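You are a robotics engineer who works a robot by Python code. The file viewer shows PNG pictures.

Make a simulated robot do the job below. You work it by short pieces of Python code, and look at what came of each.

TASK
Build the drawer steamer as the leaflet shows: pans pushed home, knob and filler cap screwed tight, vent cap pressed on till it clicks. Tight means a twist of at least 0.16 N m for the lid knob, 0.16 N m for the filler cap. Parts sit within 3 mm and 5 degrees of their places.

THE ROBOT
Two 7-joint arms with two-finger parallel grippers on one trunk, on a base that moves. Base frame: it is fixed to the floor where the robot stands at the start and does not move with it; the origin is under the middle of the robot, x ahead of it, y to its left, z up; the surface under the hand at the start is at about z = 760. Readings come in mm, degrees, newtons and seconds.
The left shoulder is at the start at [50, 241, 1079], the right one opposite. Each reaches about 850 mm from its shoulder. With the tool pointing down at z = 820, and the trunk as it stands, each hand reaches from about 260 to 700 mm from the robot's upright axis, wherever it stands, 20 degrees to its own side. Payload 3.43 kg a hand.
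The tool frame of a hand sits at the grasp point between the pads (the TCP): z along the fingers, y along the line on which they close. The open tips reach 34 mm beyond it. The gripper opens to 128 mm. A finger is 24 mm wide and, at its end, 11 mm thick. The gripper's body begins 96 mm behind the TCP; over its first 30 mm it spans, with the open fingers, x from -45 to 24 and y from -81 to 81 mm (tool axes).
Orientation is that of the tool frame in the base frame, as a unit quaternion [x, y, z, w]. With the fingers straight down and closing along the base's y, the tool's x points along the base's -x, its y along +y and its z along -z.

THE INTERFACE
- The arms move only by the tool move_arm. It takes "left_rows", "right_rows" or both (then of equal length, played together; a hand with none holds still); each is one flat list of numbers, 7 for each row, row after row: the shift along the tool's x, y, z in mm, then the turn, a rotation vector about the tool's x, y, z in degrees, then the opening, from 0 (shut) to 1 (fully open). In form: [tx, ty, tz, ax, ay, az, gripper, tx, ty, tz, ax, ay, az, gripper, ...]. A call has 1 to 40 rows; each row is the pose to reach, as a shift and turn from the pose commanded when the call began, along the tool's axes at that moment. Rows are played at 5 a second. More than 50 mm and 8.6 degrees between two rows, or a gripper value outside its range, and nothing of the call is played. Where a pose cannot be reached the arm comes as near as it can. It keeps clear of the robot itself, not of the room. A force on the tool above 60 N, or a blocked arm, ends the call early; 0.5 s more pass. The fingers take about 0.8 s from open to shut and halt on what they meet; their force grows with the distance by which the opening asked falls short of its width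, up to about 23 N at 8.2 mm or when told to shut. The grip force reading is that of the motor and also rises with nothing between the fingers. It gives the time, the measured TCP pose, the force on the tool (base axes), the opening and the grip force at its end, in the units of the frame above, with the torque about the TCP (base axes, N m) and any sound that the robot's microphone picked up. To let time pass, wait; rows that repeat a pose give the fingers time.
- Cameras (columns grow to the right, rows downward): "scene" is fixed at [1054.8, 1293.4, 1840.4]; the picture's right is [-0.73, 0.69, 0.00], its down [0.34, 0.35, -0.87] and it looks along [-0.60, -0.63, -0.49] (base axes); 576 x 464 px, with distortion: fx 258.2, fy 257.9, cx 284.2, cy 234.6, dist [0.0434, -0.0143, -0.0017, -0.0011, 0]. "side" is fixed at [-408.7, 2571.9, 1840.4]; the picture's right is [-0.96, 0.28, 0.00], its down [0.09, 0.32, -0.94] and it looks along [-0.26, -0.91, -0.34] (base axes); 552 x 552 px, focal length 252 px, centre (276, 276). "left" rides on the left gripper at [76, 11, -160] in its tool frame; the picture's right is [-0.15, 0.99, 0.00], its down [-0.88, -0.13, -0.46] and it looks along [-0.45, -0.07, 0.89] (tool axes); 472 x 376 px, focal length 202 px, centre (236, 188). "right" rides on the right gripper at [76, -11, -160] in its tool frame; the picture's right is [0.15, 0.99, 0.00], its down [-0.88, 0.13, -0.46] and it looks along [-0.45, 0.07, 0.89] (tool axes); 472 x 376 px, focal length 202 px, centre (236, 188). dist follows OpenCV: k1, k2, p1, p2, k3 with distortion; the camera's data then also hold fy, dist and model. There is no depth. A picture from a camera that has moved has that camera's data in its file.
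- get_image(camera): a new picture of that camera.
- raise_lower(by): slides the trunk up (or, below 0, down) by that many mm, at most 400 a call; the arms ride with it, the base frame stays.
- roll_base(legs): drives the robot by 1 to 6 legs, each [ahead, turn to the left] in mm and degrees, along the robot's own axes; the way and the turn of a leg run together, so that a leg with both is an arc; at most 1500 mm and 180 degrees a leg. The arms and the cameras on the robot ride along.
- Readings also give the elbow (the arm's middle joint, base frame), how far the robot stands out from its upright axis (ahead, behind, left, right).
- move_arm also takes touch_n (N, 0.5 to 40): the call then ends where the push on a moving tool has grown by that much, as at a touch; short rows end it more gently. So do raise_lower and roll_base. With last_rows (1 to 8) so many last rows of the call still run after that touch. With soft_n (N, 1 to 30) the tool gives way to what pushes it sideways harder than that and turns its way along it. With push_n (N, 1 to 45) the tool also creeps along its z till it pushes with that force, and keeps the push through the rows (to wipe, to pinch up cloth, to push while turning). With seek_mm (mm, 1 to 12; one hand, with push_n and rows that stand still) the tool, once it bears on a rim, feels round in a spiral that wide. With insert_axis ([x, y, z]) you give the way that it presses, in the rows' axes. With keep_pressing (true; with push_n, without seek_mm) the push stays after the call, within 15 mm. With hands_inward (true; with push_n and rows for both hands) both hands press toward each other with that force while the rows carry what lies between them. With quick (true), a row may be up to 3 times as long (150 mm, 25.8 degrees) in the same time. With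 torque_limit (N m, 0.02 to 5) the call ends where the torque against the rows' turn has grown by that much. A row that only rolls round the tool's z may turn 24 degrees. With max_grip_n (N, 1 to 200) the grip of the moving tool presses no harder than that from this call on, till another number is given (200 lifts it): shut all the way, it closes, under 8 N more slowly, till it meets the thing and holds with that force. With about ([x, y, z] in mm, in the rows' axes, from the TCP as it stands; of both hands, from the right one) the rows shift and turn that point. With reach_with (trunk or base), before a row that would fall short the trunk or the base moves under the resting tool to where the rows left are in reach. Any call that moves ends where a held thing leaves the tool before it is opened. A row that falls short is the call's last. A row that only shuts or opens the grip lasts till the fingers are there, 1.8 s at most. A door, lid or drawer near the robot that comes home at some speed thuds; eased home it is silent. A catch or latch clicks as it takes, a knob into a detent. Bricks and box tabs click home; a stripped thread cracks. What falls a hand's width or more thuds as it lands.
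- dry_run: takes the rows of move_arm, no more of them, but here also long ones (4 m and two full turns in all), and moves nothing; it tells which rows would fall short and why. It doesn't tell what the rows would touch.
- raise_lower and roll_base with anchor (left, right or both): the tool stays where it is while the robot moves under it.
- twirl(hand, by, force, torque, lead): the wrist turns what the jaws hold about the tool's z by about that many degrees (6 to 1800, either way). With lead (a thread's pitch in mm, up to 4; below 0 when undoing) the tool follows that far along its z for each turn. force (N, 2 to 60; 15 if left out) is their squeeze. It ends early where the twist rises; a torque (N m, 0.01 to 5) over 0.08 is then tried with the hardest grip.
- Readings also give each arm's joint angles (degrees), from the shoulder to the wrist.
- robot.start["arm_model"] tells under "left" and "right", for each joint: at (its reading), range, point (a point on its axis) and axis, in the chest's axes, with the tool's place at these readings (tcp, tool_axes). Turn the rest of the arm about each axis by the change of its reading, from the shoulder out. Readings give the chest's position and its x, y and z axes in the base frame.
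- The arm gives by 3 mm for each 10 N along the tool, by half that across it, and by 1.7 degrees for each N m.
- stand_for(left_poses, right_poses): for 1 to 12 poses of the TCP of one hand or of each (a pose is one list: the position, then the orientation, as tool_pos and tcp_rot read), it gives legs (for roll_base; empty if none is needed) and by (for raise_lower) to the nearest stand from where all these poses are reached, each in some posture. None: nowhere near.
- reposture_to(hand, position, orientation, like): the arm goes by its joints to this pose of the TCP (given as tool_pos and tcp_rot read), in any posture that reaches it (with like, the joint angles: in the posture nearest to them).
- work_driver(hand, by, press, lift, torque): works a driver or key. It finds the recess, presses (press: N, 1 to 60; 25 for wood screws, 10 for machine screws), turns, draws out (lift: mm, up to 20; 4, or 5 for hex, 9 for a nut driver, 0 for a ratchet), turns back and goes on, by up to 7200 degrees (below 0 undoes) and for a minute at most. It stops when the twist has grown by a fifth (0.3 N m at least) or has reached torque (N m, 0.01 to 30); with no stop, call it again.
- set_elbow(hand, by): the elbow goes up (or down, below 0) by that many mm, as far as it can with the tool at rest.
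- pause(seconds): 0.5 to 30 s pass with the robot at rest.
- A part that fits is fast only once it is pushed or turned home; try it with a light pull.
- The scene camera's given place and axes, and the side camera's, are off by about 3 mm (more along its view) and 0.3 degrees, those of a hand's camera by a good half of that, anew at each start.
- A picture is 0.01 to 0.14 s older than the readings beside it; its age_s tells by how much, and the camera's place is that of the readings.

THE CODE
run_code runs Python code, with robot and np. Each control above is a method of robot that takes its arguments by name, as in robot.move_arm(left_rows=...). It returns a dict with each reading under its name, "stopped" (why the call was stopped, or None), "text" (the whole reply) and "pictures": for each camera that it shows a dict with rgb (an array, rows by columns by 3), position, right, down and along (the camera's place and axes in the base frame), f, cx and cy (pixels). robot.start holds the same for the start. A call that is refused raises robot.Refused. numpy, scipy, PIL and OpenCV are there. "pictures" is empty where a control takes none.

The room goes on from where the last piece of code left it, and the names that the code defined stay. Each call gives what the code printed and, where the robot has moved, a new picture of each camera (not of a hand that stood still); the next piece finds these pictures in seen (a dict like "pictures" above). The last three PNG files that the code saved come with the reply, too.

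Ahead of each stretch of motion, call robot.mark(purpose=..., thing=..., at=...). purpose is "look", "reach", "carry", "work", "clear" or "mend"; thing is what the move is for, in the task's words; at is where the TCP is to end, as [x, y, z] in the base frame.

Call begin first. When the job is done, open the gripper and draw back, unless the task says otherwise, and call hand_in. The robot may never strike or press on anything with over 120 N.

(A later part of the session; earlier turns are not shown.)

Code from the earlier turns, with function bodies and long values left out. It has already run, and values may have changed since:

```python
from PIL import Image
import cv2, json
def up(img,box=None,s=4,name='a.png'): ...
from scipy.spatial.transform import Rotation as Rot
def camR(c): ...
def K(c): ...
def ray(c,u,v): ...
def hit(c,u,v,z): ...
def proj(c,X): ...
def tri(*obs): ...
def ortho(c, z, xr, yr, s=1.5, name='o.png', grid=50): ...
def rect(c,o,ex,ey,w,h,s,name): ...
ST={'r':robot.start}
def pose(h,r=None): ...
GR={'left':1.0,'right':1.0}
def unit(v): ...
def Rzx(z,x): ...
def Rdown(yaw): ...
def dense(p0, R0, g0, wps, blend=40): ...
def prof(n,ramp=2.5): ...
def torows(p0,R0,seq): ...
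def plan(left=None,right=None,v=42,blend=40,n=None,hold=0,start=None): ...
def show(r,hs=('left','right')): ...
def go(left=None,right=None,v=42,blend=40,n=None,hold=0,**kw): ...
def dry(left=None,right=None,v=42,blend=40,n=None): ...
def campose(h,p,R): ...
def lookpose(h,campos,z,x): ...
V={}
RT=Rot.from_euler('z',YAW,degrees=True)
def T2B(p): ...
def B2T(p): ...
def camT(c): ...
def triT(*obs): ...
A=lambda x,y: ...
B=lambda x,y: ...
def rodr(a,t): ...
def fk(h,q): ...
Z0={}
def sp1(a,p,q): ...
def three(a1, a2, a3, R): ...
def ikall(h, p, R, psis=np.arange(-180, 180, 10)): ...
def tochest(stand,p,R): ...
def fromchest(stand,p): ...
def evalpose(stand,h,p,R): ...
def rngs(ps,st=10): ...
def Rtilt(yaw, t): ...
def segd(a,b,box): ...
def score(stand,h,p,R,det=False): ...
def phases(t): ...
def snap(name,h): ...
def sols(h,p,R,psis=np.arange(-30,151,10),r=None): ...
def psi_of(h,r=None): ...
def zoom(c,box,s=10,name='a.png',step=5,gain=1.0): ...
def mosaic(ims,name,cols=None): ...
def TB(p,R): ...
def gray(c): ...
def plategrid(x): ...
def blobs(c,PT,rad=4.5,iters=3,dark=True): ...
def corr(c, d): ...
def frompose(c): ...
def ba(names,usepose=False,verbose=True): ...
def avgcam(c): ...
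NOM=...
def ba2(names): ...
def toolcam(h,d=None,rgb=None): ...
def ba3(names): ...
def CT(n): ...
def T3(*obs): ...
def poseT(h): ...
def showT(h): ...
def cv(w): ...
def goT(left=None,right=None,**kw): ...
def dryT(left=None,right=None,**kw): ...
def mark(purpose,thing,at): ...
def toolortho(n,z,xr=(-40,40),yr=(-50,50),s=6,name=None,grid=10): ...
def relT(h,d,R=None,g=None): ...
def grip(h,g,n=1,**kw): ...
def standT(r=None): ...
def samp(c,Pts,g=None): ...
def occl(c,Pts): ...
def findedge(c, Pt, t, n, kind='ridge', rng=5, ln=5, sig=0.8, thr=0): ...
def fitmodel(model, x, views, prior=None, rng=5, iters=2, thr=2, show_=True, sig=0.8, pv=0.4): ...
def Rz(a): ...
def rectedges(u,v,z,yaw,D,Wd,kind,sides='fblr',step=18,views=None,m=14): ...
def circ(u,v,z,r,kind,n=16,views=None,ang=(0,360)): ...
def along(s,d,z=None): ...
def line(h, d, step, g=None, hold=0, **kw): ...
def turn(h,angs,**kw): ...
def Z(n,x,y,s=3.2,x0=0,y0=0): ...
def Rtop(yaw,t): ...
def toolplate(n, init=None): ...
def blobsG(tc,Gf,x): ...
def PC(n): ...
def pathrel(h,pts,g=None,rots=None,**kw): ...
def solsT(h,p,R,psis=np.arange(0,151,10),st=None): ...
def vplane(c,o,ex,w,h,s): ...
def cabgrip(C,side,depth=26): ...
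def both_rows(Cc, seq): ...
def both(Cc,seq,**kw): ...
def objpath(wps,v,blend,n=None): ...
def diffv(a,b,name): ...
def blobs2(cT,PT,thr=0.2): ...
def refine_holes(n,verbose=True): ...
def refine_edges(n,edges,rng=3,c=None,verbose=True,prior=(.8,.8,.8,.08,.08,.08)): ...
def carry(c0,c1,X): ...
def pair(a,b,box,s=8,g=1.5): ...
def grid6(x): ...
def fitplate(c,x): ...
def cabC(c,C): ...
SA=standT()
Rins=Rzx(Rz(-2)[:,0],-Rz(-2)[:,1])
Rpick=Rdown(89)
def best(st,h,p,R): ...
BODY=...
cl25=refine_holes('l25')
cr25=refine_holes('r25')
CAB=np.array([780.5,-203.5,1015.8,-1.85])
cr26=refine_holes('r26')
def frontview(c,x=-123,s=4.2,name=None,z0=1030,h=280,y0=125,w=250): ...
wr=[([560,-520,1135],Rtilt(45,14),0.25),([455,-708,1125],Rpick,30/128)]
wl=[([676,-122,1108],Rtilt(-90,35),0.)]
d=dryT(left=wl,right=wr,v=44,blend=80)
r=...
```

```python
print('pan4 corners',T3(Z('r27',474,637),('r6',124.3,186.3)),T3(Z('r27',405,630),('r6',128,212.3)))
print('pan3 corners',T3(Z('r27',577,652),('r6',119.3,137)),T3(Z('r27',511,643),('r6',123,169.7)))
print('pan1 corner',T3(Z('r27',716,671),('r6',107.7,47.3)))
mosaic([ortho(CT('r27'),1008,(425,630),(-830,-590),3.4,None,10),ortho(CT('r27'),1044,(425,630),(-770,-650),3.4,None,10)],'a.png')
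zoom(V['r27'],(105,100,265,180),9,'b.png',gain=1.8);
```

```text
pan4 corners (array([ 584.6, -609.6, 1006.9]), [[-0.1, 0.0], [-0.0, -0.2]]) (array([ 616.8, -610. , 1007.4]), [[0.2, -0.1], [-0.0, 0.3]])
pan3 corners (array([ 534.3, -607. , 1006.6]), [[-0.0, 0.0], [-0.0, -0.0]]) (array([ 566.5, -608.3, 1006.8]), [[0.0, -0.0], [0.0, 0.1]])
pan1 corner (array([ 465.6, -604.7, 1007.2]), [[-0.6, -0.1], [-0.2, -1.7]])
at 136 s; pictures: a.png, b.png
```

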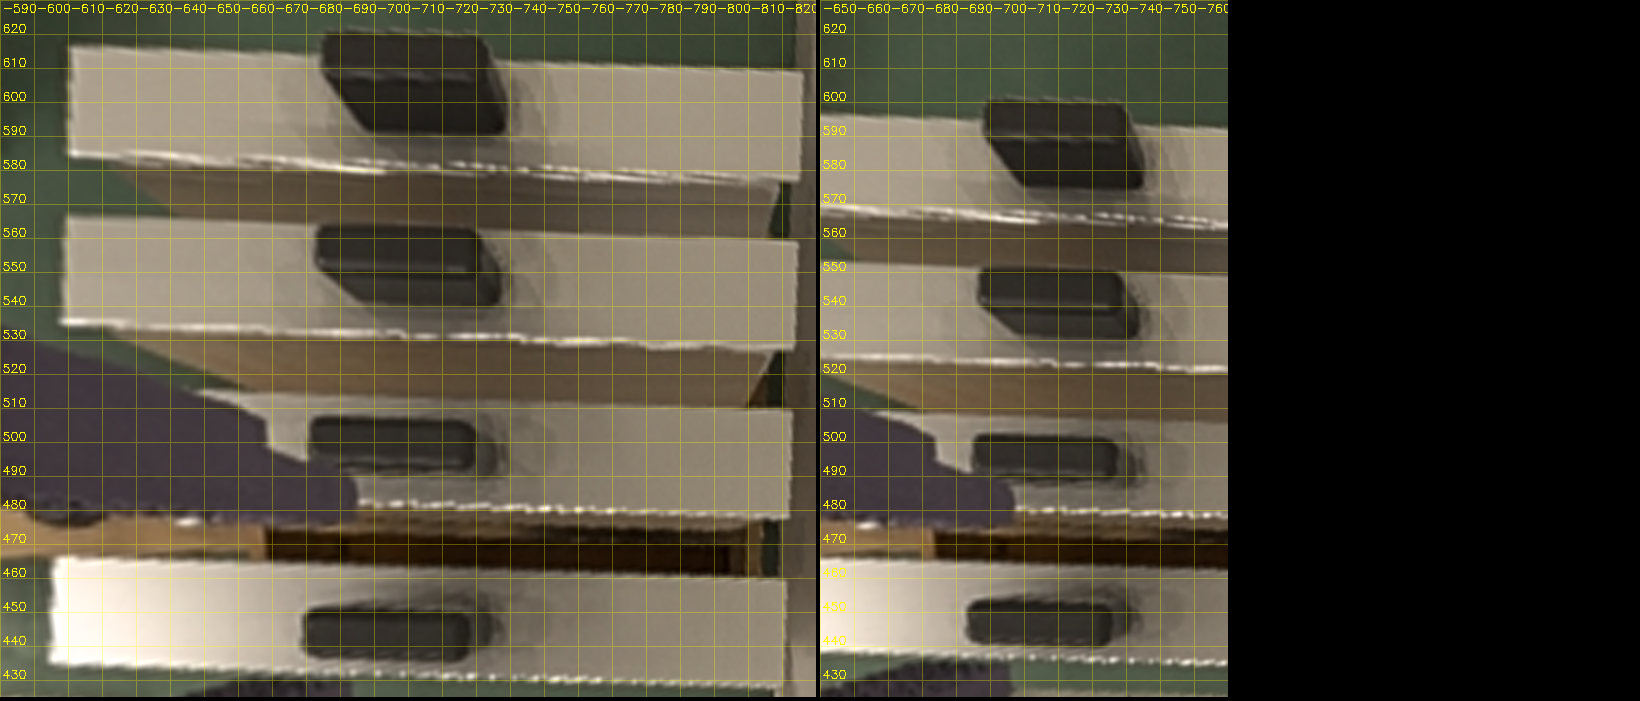

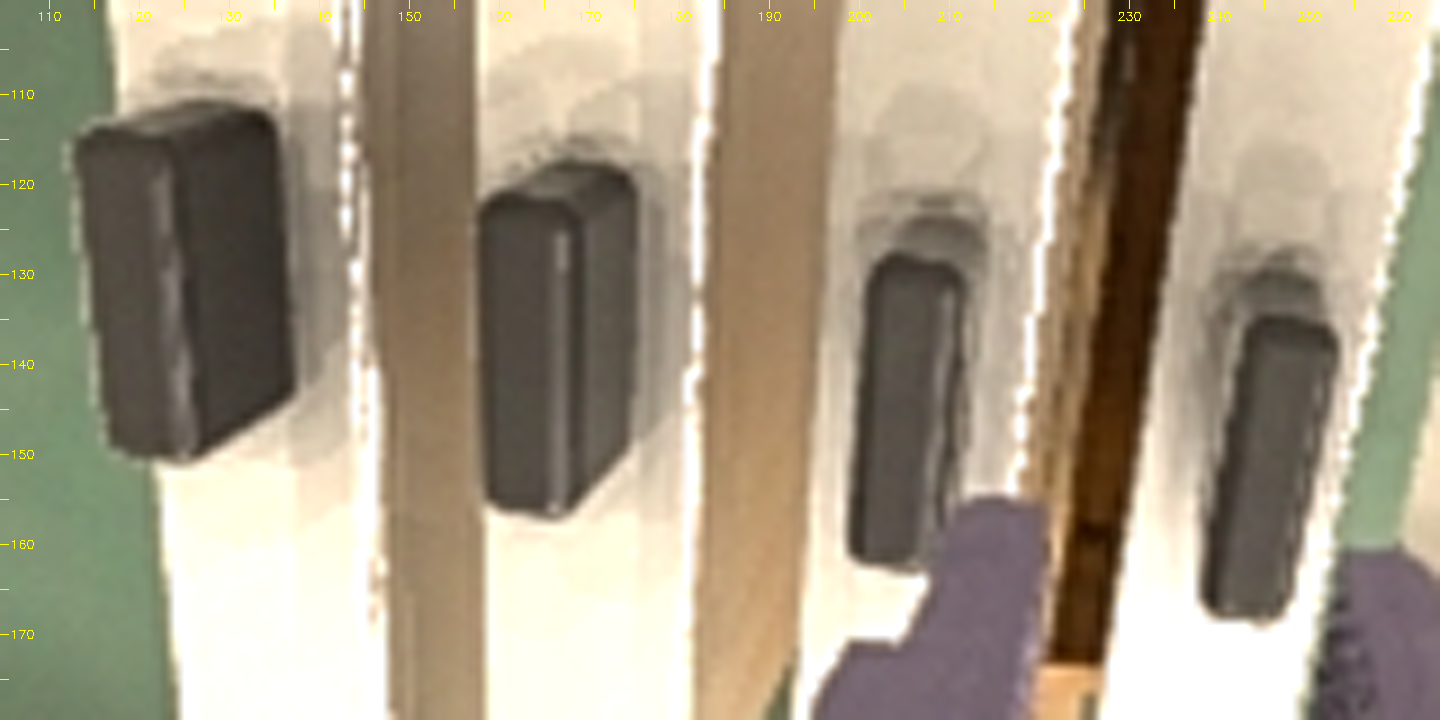

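```python
PAN={1:(447.1,-712.6),2:(496.8,-714.2),3:(546.8,-716.0),4:(596.8,-717.7)}
Rpick=Rdown(88.1)
def avgpose(n):
    c=V[n]; a=avgcam(c); off,M=NOM[c['h']]; R=Rot.from_matrix(camR(a).T@M); return B2T(a['position']-R.apply(off)),RT.inv()*R
pa,Ra=avgpose('r27'); pm,Rm=poseT('right'); e=pm-pa; print(e,np.degrees((Rm*Ra.inv()).as_rotvec()))
u,v=PAN[1]
mark('reach','pan 1',[u,v,1043])
r=goT(right=[(np.array([u,v,1085])+e,Rpick,26/128),(np.array([u,v,1043.5])+e,None)],v=16,blend=12)
snap('r28','right')
p,R=poseT('right')
mosaic([toolortho('r28',p[2]-1007,(-120,120),(-40,40),4),toolortho('r28',p[2]-1040,(-40,40),(-40,40),8)],'a.png')
```

```text
[-0.51534478  0.87572251 -0.19496533] [ 0.00197037  0.07341605 -0.03730236]
t 137.5 stopped: None
right [249.0, -803.7, 1046.2] [-0.597, 0.802, 0.0, -0.001] F [1.2, 0.6, -0.1] T [0.0, 0.0, 0.02] w 26.2 gf 0.1 q [99.5, 54.1, -87.5, 80.8, 93.8, -101.0, -82.2] elb [-37.7, -739.8, 1223.6]
right joints allow a turn about the tool's z of: [250.0, -90.0] | trunk travel left (down, up): [-358.0, 43.0] | robot x, y, heading: [44.4, -202.8, -35.8] | stands out: [585.0, 280.0, 571.0, 541.0] | chest position: [46.1, -205.9, 1189.3] | chest axes: [[0.8085, -0.5884, -0.0001], [0.5884, 0.8085, 0.0], [0.0, -0.0001, 1.0]] | stops so far: 2
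right T [ 448.5 -711.9 1046.2] z [-0.0012 -0.0016 -1.    ] y [-0.9996  0.0292  0.0012] F [ 1.   0.9 -0.1] M [0.   0.   0.02] psi 86 elbowT [ 155. -724. 1224.]
at 138 s; pictures: scene, right, side, a.png
```

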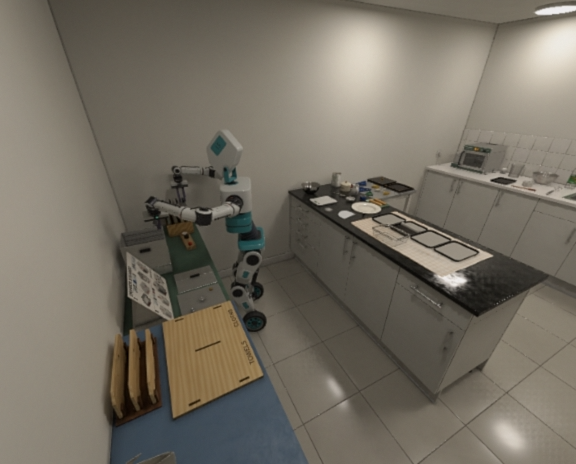

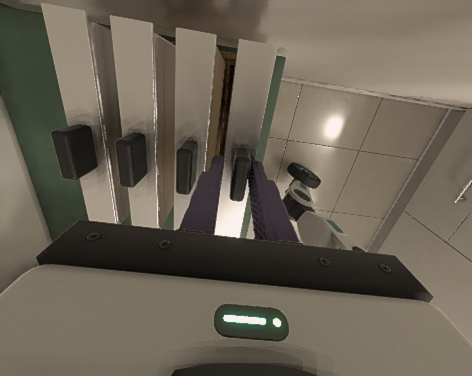

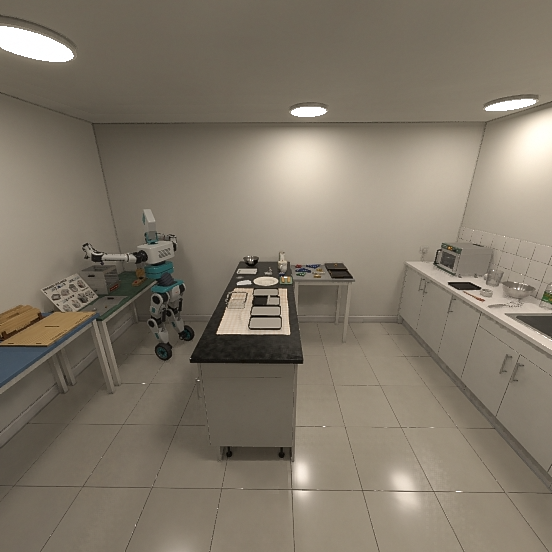

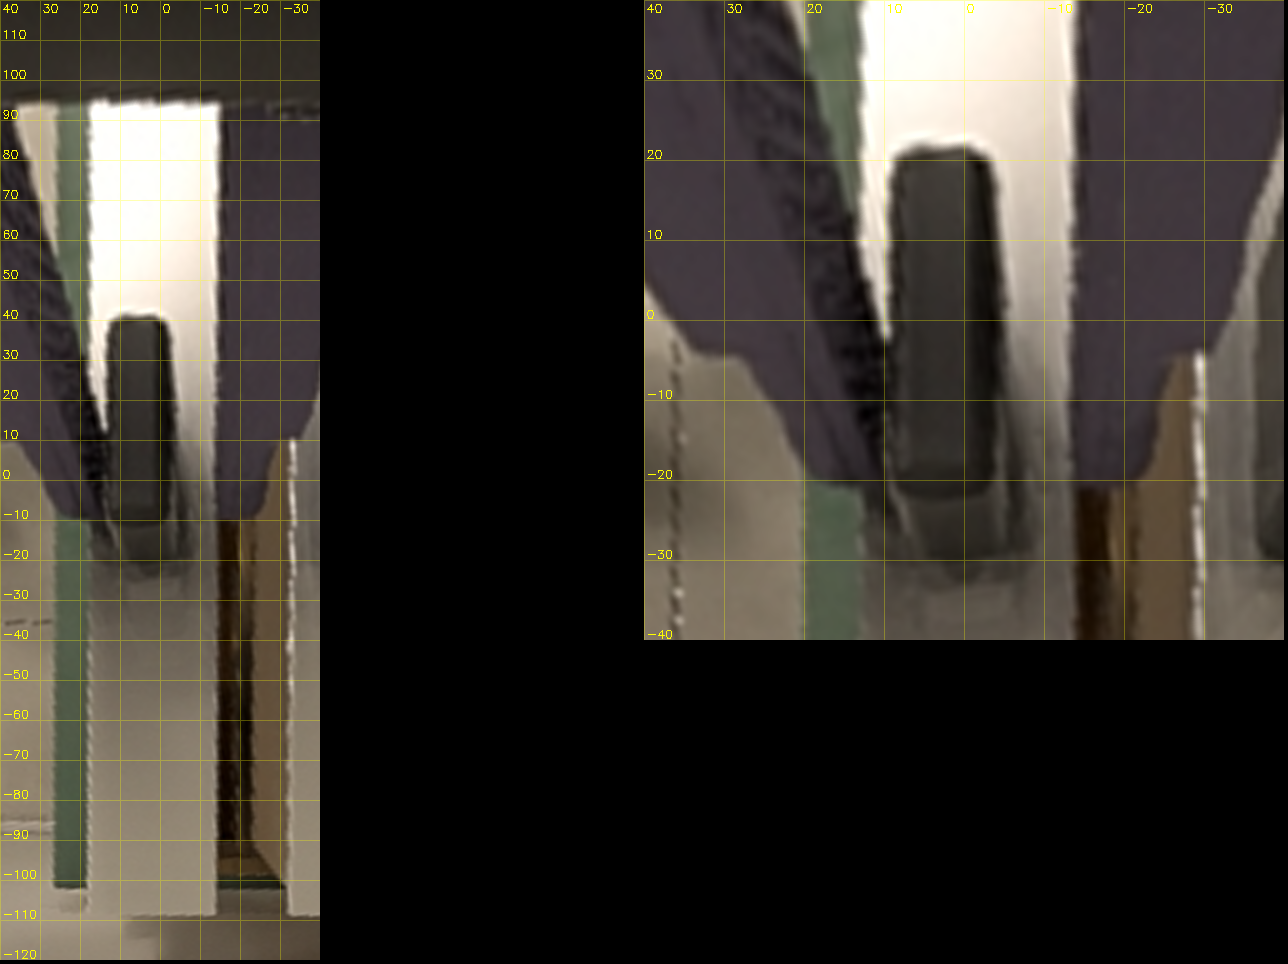

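```python
p,R=poseT('right'); dl=R.inv().apply([-2.3,0,-3.0])
r=robot.move_arm(right_rows=[*map(float,dl*0.6),0,0,0,GR['right'],*map(float,dl),0,0,0,GR['right'],*map(float,dl),0,0,0,0.]); ST['r']=r; GR['right']=0.; show(r,['right']); showT('right')
snap('r29','right')
if 9<r['right_gripper_width']<14:
    mark('carry','pan 1',[618,-198,860])
    r=goT(right=[relT('right',[0,0,110])],v=22,hold=2)
    snap('r30','right')
    mosaic([toolortho('r29',36,(-120,120),(-40,40),4),toolortho('r30',36,(-120,120),(-40,40),4)],'a.png')
```

```text
t 138.8 stopped: None
right [247.7, -803.8, 1044.1] [-0.597, 0.802, 0.0, 0.0] F [-0.5, 0.2, 2.0] T [0.03, 0.07, -0.06] w 13.7 gf 22.9 q [99.3, 54.5, -87.5, 81.4, 93.8, -100.8, -82.0] elb [-40.0, -740.4, 1220.8]
right joints allow a turn about the tool's z of: [250.0, -90.0] | trunk travel left (down, up): [-358.0, 43.0] | robot x, y, heading: [44.4, -202.9, -35.8] | stands out: [583.0, 280.0, 572.0, 542.0] | chest position: [46.0, -205.7, 1189.4] | chest axes: [[0.8085, -0.5884, 0.0002], [0.5884, 0.8085, -0.0001], [-0.0001, 0.0002, 1.0]] | stops so far: 2
right T [ 447.3 -712.3 1044.1] z [ 0.  0. -1.] y [-0.9996  0.0292  0.    ] F [-0.5  0.1  2. ] M [ 0.01  0.08 -0.06] psi 86 elbowT [ 153. -726. 1221.]
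t 140.8 stopped: None
right [245.4, -803.9, 1152.6] [-0.597, 0.802, -0.001, 0.0] F [0.1, -0.4, -3.4] T [0.03, -0.01, 0.01] w 13.7 gf 23.3 q [115.5, 48.7, -93.1, 71.0, 100.9, -110.4, -85.6] elb [-23.1, -724.4, 1281.8]
right joints allow a turn about the tool's z of: [260.0, -80.0] | trunk travel left (down, up): [-358.0, 43.0] | robot x, y, heading: [44.4, -202.8, -35.8] | stands out: [583.0, 280.0, 571.0, 521.0] | chest position: [46.9, -206.1, 1186.5] | chest axes: [[0.8085, -0.5884, -0.0005], [0.5884, 0.8085, 0.0002], [0.0003, -0.0005, 1.0]] | stops so far: 2
right T [ 445.1 -713.  1152.6] z [ 0.0016 -0.0012 -1.    ] y [-0.9996  0.0292 -0.0016] F [ 0.2 -0.4 -3.4] M [ 0.03 -0.    0.01] psi 86 elbowT [ 165. -706. 1282.]
at 141 s; pictures: scene, right, side, a.png
```

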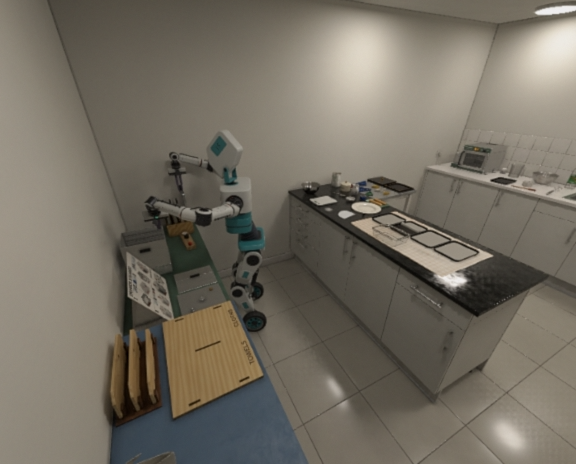

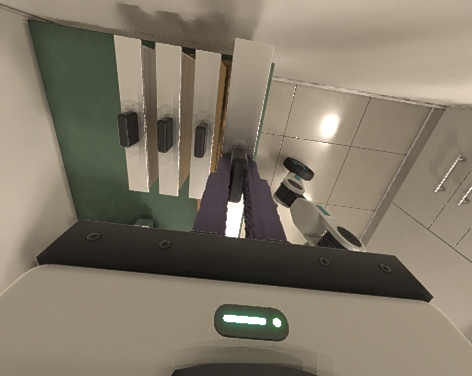

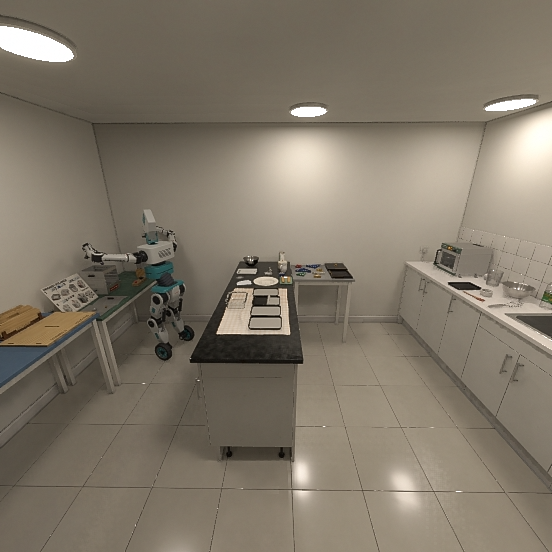

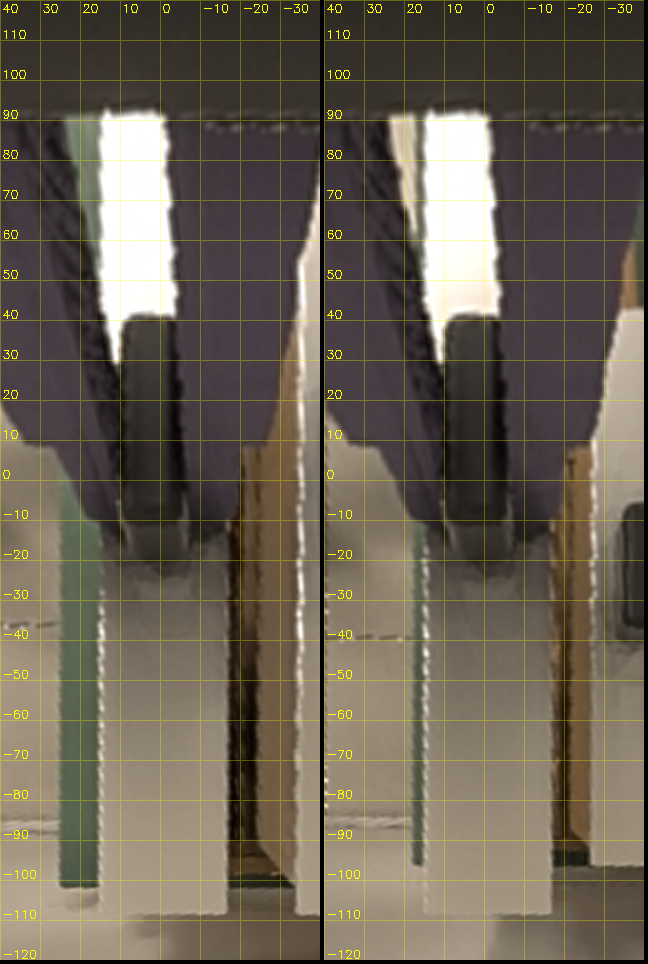

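```python
print('rack top',T3(Z('r6',545,533),Z('r2',271,628),Z('l6',32,503)))
RAIL={1:845.,2:879.,3:913.,4:947.}
AX=Rz(CAB[3])[:,0]; LAT=Rz(CAB[3])[:,1]
def Rpan(th): return Rot.from_euler('z',CAB[3],degrees=True)*Rot.from_euler('y',-th,degrees=True)*Rdown(90)
def cabpt(x,y,z): return np.array([CAB[0],CAB[1],0])+AX*x+LAT*y+[0,0,z]
XHOME=-123-3-37.   # TCP when the pan is home
def swing(p0,k,up=2.0):
    zf=RAIL[k]+14.5+5; z0=p0[2]-275
    w=[]
    for th,u,v,a in ((8,max(p0[0]+20,340),-545,0),(25,395,-440,0.15),(45,405,-340,0.4),(65,380,-250,0.75),(82,364,-200,1.0)):
        ze=z0+(zf+14-z0)*a if zf+14>z0 else z0
        w.append(([u,v,ze+275*np.cos(np.radians(th))],Rpan(th)))
    w.append((cabpt(-123-275-20,0,zf),Rpan(90+up)))
    return w
def shiftw(w,dv): return [(np.array(x[0])+dv,)+tuple(x[1:]) for x in w]
def dcur(): s=standT(); return (s[:2]-SA[:2])@[np.cos(np.radians(SA[2])),np.sin(np.radians(SA[2]))]
def hvec(): a=np.radians(standT()[2]); return np.array([np.cos(a),np.sin(a),0])
print(dcur())
for dB in (-230,-250,-270):
    dv=hvec()*(dB-dcur()); p0=poseT('right')[0]+dv
    w=swing(p0,1); w2=w+[(cabpt(XHOME+3,0,RAIL[1]+14.5),Rpan(90))]
    rows=plan(right=cv(shiftw(w2,-dv)),v=48,blend=20); print(dB,len(rows['right_rows'])//7,robot.dry_run(**rows)['text'])
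```

```text
rack top (array([ 616.3, -605.5,  869.8]), [[-0.4, 0.3], [-0.3, 0.5], [0.6, -0.7]])
-111.74538908974361
-230 21 right hand would fall short: row 13, 14, 15, 21 (row 13: the arm would meet the robot's body; short by 27.0 mm and 5.0 degrees; the last pose is in reach with the trunk moved by -50.0 mm; with reach_with the robot looks for a place from which the rows are in reach)
-250 21 right hand would fall short: row 20, 21 (row 20: the arm would meet the robot's body; short by 12.0 mm and 0.0 degrees; the last pose is in reach with the trunk moved by -50.0 mm; with reach_with the robot looks for a place from which the rows are in reach)
-270 21 right hand would fall short: row 20, 21 (row 20: the arm would meet the robot's body; short by 23.0 mm and 0.0 degrees; the last pose is in reach with the trunk moved by -100.0 mm; with reach_with the robot looks for a place from which the rows are in reach)
at 141 s; pictures: scene, side
```

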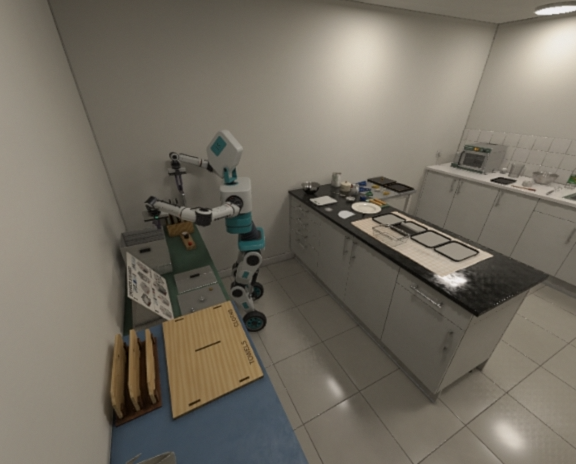

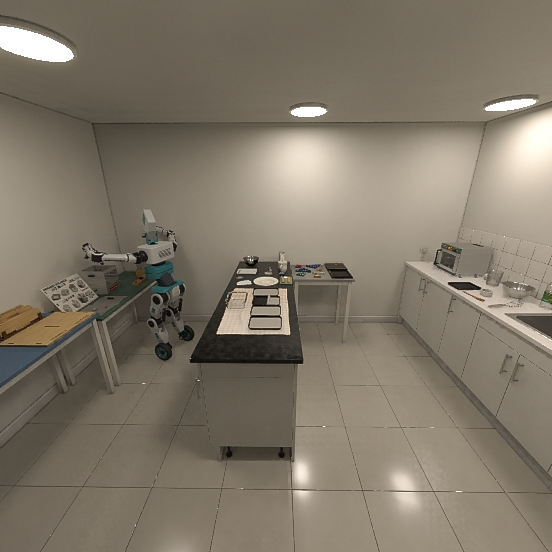

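```python
def arc_end(s,L,dh):
    ch=L*np.sinc(dh/360); a=np.radians(s[2]+dh/2); return np.array([s[0]+ch*np.cos(a),s[1]+ch*np.sin(a),s[2]+dh,s[3]])
def restand(w,s_from,s_to):
    Q=Rot.from_euler('z',s_to[2]-s_from[2],degrees=True); a=np.array([s_from[0],s_from[1],s_from[3]]); b=np.array([s_to[0],s_to[1],s_to[3]])
    return [(b+Q.apply(np.array(x[0],float)-a),None if x[1] is None else Q*x[1])+tuple(x[2:]) for x in w]
def swing(p0,k,up=2.0):
    zf=RAIL[k]+14.5+5; z0=p0[2]-275; w=[]
    for th,u,v,a in ((20,415,-440,0.1),(45,405,-340,0.4),(65,380,-250,0.75),(82,364,-200,1.0)):
        ze=z0+(zf+14-z0)*a
        w.append(([u,v,ze+275*np.cos(np.radians(th))],Rpan(th)))
    w.append((cabpt(-123-275-20,0,zf),Rpan(90+up)))
    return w
s0=standT(); p1,R1=poseT('right'); p1=p1+[0,0,12]
for L,dh in ((-165,24),(-185,26),(-175,32)):
    sB=arc_end(s0,L,dh); tr=[restand([(p1,R1)],s0,arc_end(s0,L*a,dh*a))[0][0].round().tolist() for a in (.25,.5,.75,1)]
    print(L,dh,sB.round(),tr,'left',restand([poseT('left')],s0,sB)[0][0].round())
    p0=restand([(p1,R1)],s0,sB)[0][0]
    for k in (1,4):
        w2=swing(p0,k)+[(cabpt(XHOME+5,0,RAIL[k]+14.5),Rpan(90))]
        print('  ',k,robot.dry_run(**plan(right=cv([(p1,R1)]+restand(w2,sB,s0)),v=48,blend=20))['text'])
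```

```text
-165 24 [ -63. -161.    3. 1186.] [[459.0, -661.0, 1165.0], [467.0, -608.0, 1165.0], [470.0, -554.0, 1165.0], [467.0, -501.0, 1165.0]] left [ 440.  132. 1107.]
   1 right hand would fall short: row 13, 14, 15, 16 (row 13: joint 3, 6 at its end (1 is at the shoulder); short by 4.0 mm and 1.0 degrees; another posture of the arm reaches the last pose; with reach_with the robot looks for a place from which the rows are in reach)
   4 right hand would fall short: row 14, 15 (row 14: the arm would meet the robot's body; short by 28.0 mm and 6.0 degrees; another posture of the arm reaches the last pose; with reach_with the robot looks for a place from which the rows are in reach)
-185 26 [ -83. -161.    5. 1186.] [[458.0, -656.0, 1165.0], [465.0, -598.0, 1165.0], [465.0, -540.0, 1165.0], [459.0, -482.0, 1165.0]] left [ 410.  149. 1107.]
   1 every row is in reach
   4 right hand would fall short: row 14, 15 (row 14: the arm would meet the robot's body; short by 14.0 mm and 3.0 degrees; another posture of the arm reaches the last pose; with reach_with the robot looks for a place from which the rows are in reach)
-175 32 [ -73. -172.   11. 1186.] [[473.0, -647.0, 1165.0], [492.0, -577.0, 1165.0], [500.0, -506.0, 1165.0], [499.0, -434.0, 1165.0]] left [ 384.  188. 1107.]
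   1 right hand would fall short: row 10, 11, 12, 13, 14, 15, 16 (row 10: joint 4 at its end (1 is at the shoulder); short by 22.0 mm and 4.0 degrees; another posture of the arm reaches the last pose; with reach_with the robot looks for a place from which the rows are in reach)
   4 right hand would fall short: row 10, 11, 12, 13, 14, 15, 16 (row 10: joint 4 at its end (1 is at the shoulder); short by 18.0 mm and 4.0 degrees; another posture of the arm reaches the last pose; with reach_with the robot looks for a place from which the rows are in reach)
at 141 s; pictures: scene, side
```

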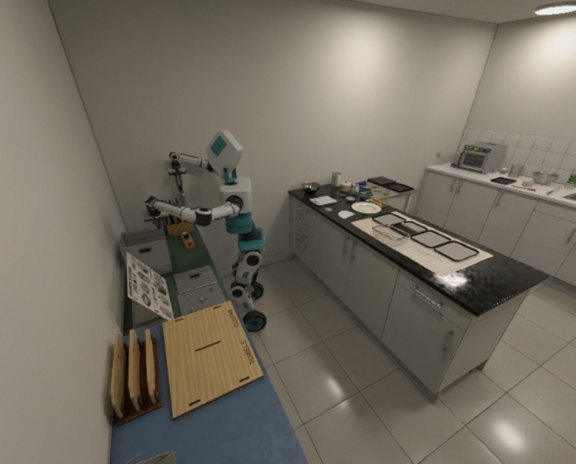

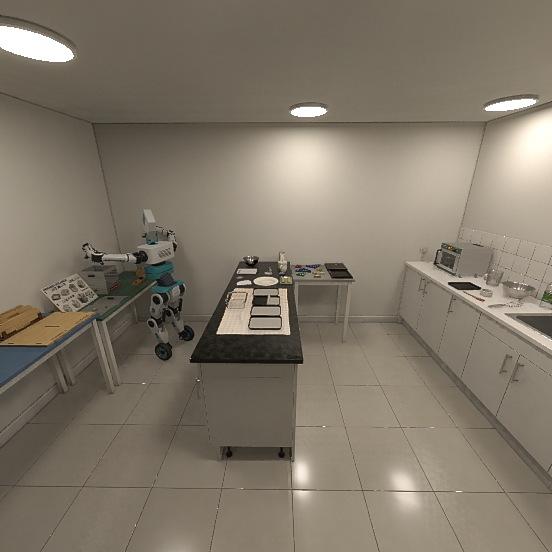

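```python
p1=poseT('right')[0]+[-50,8,14]
for L,dh in ((-170,21),(-185,21),(-200,21),(-215,21),(-200,25)):
    sB=arc_end(s0,L,dh)
    tr=[(lambda x:(x[0]+x[1].apply([108,-1,0]))[:2].round().tolist())(restand([(p1,R1)],s0,arc_end(s0,L*a,dh*a))[0]) for a in (.25,.5,.75,1)]
    print(L,dh,sB.round(),'right end',tr)
    p0=restand([(p1,R1)],s0,sB)[0][0]
    for k in (1,2,3,4):
        w2=swing(p0,k)+[(cabpt(XHOME+5,0,RAIL[k]+14.5),Rpan(90))]
        print('  ',k,robot.dry_run(**plan(right=cv([(p1,R1)]+restand(w2,sB,s0)),v=48,blend=20))['text'][:135])
```

```text
-170 21 [ -68. -156.   -0. 1186.] right end [[409.0, -770.0], [420.0, -726.0], [428.0, -681.0], [432.0, -635.0]]
   1 every row is in reach
   2 right hand would fall short: row 14, 15 (row 14: the arm would meet the robot's body; short by 25.0 mm and 5.0 degrees; another posture
   3 right hand would fall short: row 14, 15 (row 14: the arm would meet the robot's body; short by 20.0 mm and 4.0 degrees; another posture
   4 right hand would fall short: row 14, 15 (row 14: the arm would meet the robot's body; short by 15.0 mm and 3.0 degrees; another posture
-185 21 [ -82. -153.   -0. 1186.] right end [[405.0, -769.0], [413.0, -724.0], [417.0, -678.0], [417.0, -632.0]]
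   1 every row is in reach
   2 every row is in reach
   3 right hand would fall short: row 14, 15 (row 14: joint 3, 6 at its end (1 is at the shoulder); short by 9.0 mm and 2.0 degrees; another
   4 right hand would fall short: row 14, 15 (row 14: the arm would meet the robot's body; short by 4.0 mm and 1.0 degrees; another posture 
-200 21 [ -97. -151.   -0. 1186.] right end [[402.0, -768.0], [406.0, -722.0], [406.0, -676.0], [402.0, -630.0]]
   1 every row is in reach
   2 every row is in reach
   3 every row is in reach
   4 every row is in reach
-215 21 [-112. -148.   -0. 1186.] right end [[398.0, -766.0], [399.0, -720.0], [395.0, -673.0], [388.0, -627.0]]
   1 every row is in reach
   2 every row is in reach
   3 every row is in reach
   4 every row is in reach
-200 25 [ -98. -157.    4. 1186.] right end [[412.0, -762.0], [425.0, -709.0], [432.0, -655.0], [434.0, -600.0]]
   1 every row is in reach
   2 every row is in reach
   3 right hand would fall short: row 15 (row 15: joint 3, 6 at its end (1 is at the shoulder); short by 33.0 mm and 5.0 degrees; another po
   4 right hand would fall short: row 15 (row 15: joint 3, 6 at its end (1 is at the shoulder); short by 17.0 mm and 3.0 degrees; another po
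at 141 s; pictures: scene, side
```

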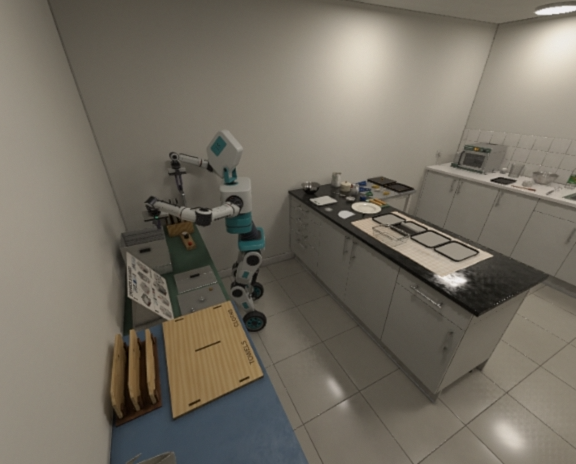

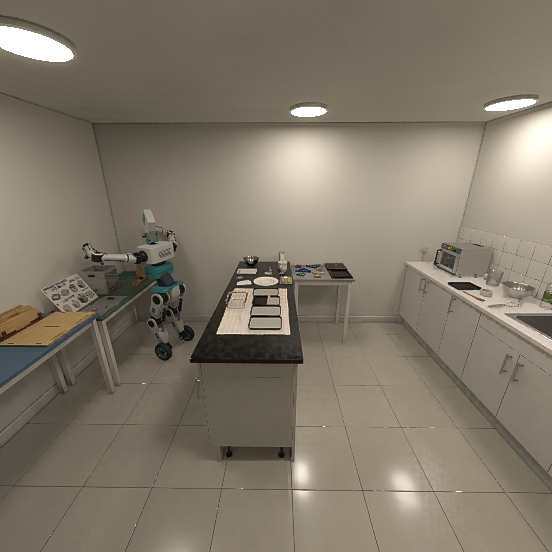

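```python
r=goT(right=[relT('right',[0,0,15]),relT('right',[-22,4,15])],v=14,blend=8)
r=robot.roll_base(legs=[[-208,21]]); ST['r']=r; show(r); print(standT())
r=robot.pause(seconds=0.5); ST['r']=r; showT('right'); showT('left'); print(standT())
OBSP=([548,-74,1103],Rtilt(-90,35))
w=swing(poseT('right')[0],1)
d=dryT(left=[OBSP],right=w+[(cabpt(XHOME+5,0,RAIL[1]+14.5),Rpan(90))],v=48,blend=20)
```

```text
t 141.9 stopped: None
right [226.9, -792.7, 1168.2] [-0.597, 0.802, -0.003, 0.001] F [-0.1, -0.5, -3.5] T [0.0, -0.01, 0.01] w 13.7 gf 22.9 q [123.0, 51.0, -100.9, 75.2, 106.2, -109.4, -84.4] elb [-46.8, -720.2, 1294.2]
right joints allow a turn about the tool's z of: [260.0, -90.0] | trunk travel left (down, up): [-358.0, 43.0] | robot x, y, heading: [44.4, -202.8, -35.8] | stands out: [567.0, 280.0, 571.0, 533.0] | chest position: [46.4, -205.2, 1187.2] | chest axes: [[0.8086, -0.5884, -0.0001], [0.5884, 0.8086, 0.0001], [0.0, -0.0001, 1.0]] | stops so far: 2
right T [ 424.3 -707.  1168.2] z [ 0.0059 -0.0022 -1.    ] y [-0.9996  0.0292 -0.006 ] F [ 0.  -0.5 -3.5] M [ 0.   -0.01  0.01] psi 90 elbowT [ 141. -708. 1294.]
t 144.0 stopped: None
left [427.7, 6.8, 1106.4] [0.638, 0.709, -0.203, 0.222] F [0.3, -0.6, 0.1] T [0.02, 0.02, -0.02] w 0.0 gf 18.0 q [115.2, 62.7, -103.9, 89.7, 125.5, -72.9, -44.4] elb [174.1, 323.3, 1251.3]
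right [237.9, -599.7, 1168.1] [0.734, -0.679, 0.001, 0.001] F [-0.2, 0.2, -3.6] T [0.01, -0.03, -0.01] w 13.7 gf 23.0 q [122.8, 51.1, -100.7, 75.2, 106.1, -109.5, -84.5] elb [-45.3, -625.6, 1297.7]
trunk travel left (down, up): [-358.0, 43.0] | robot x, y, heading: [-141.0, -117.6, -14.9] | stands out: [567.0, 280.0, 571.0, 533.0] | chest position: [-141.3, -114.9, 1187.4] | chest axes: [[0.9656, -0.2601, -0.0005], [0.2601, 0.9656, 0.0003], [0.0004, -0.0004, 1.0]] | stops so far: 2
[-106.74701097 -147.55600851   -0.07572293 1187.4       ]
right T [ 384.6 -517.6 1168.3] z [ 0.0008 -0.0027 -1.    ] y [-0.9429 -0.3331  0.0001] F [-0.6 -0.7 -2.3] M [ 0.01 -0.01  0.  ] psi 90 elbowT [ 118. -616. 1298.]
left T [ 410.9  117.5 1106.5] z [ 0.2033 -0.5377 -0.8182] y [ 0.9337  0.358  -0.0033] F [-0.2  0.8 -0.1] M [0.01 0.01 0.01] psi 92 elbowT [  84.  357. 1251.]
[-107.28173769 -147.49223287   -0.06465779 1187.4       ]
left hand would fall short: row 20 (row 20: joint 4 at its end (1 is at the shoulder); short by 5.0 mm and 0.0 degrees; no clear posture reaches the last pose from here; it does with the base 100.0 mm ahead and 0.0 to the left; it does with the tool turned by [-3.0, -12.0, 9.0] degrees about the base axes; with reach_with the robot looks for a place from which the rows are in reach)
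at 144 s; pictures: scene, right, left, side
```

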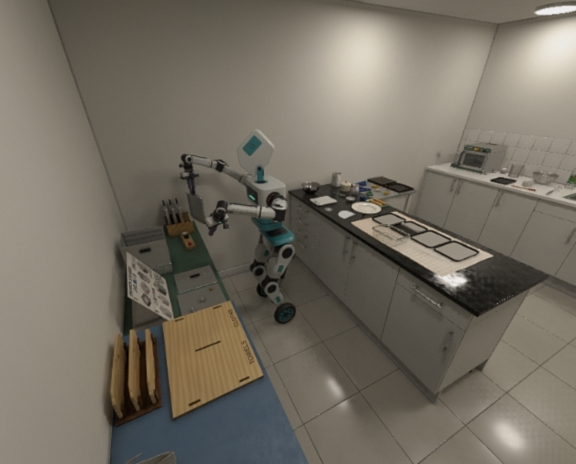

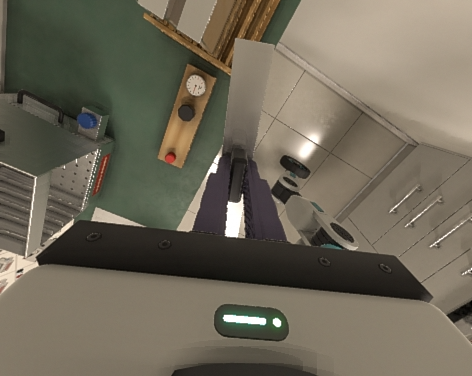

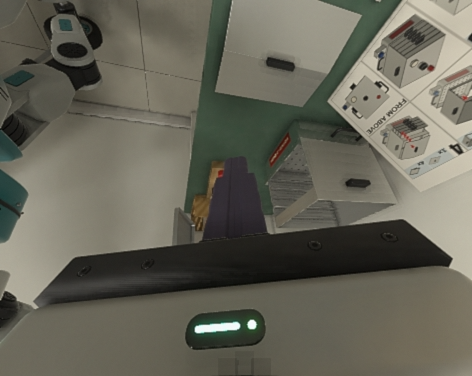

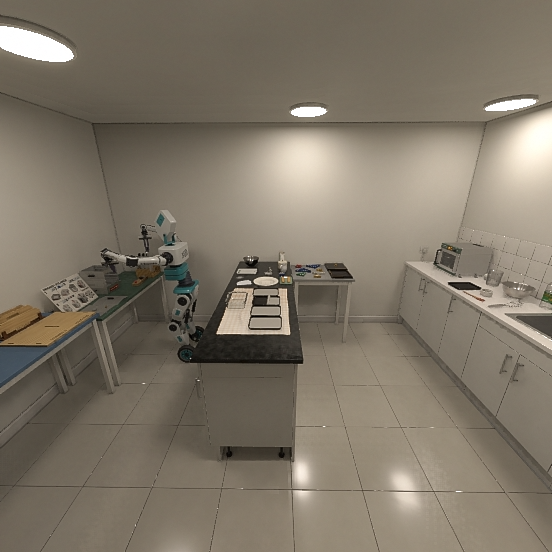

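```python
OBSP=([500,-72,1103],Rtilt(-82,35))
d=dryT(left=[OBSP],right=w,v=38,blend=30)
if 'every row' in d['text']:
    r=goT(left=[OBSP],right=w,v=38,blend=30,hold=3)
    snap('l31','left');snap('r31','right')
    up(V['l31']['rgb'],(0,0,472,280),3.2,'a.png');up(V['r31']['rgb'],(0,0,472,280),3.2,'b.png')
```

```text
every row is in reach
t 148.7 stopped: None
left [463.8, -198.1, 1102.9] [0.714, 0.633, -0.226, 0.198] F [-0.2, 0.4, 0.2] T [-0.01, 0.0, -0.01] w 0.0 gf 18.2 q [106.0, 25.8, -99.1, 59.4, 130.2, -72.7, -51.5] elb [269.2, 146.1, 1264.0]
right [301.4, -278.8, 863.3] [0.416, -0.564, 0.573, -0.424] F [-0.3, -0.1, -2.8] T [0.15, 0.47, -0.02] w 13.7 gf 22.9 q [62.9, 7.2, -130.2, 98.6, -26.1, -112.1, 35.5] elb [98.3, -456.1, 1033.8]
left joints allow a turn about the tool's z of: [120.0, -230.0] | right joints allow a turn about the tool's z of: [160.0, -210.0] | trunk travel left (down, up): [-358.0, 43.0] | robot x, y, heading: [-141.3, -117.5, -14.9] | stands out: [667.0, 280.0, 425.0, 326.0] | chest position: [-141.7, -114.6, 1186.9] | chest axes: [[0.9656, -0.2599, -0.0004], [0.2599, 0.9656, 0.0], [0.0003, -0.0001, 1.0]] | stops so far: 2
left T [ 499.3  -71.3 1102.9] z [ 0.0776 -0.5677 -0.8196] y [ 0.9901  0.1402 -0.0034] F [-0.3  0.3  0.2] M [-0.01 -0.   -0.01] psi 98 elbowT [ 222.  211. 1264.]
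right T [ 363.3 -191.3  863.3] z [ 0.9992 -0.0364  0.017 ] y [ 0.017   0.0009 -0.9999] F [-0.3 -0.2 -2.8] M [ 0.02  0.49 -0.02] psi 96 elbowT [ 213. -415. 1034.]
at 149 s; pictures: scene, right, left, side, a.png, b.png
```

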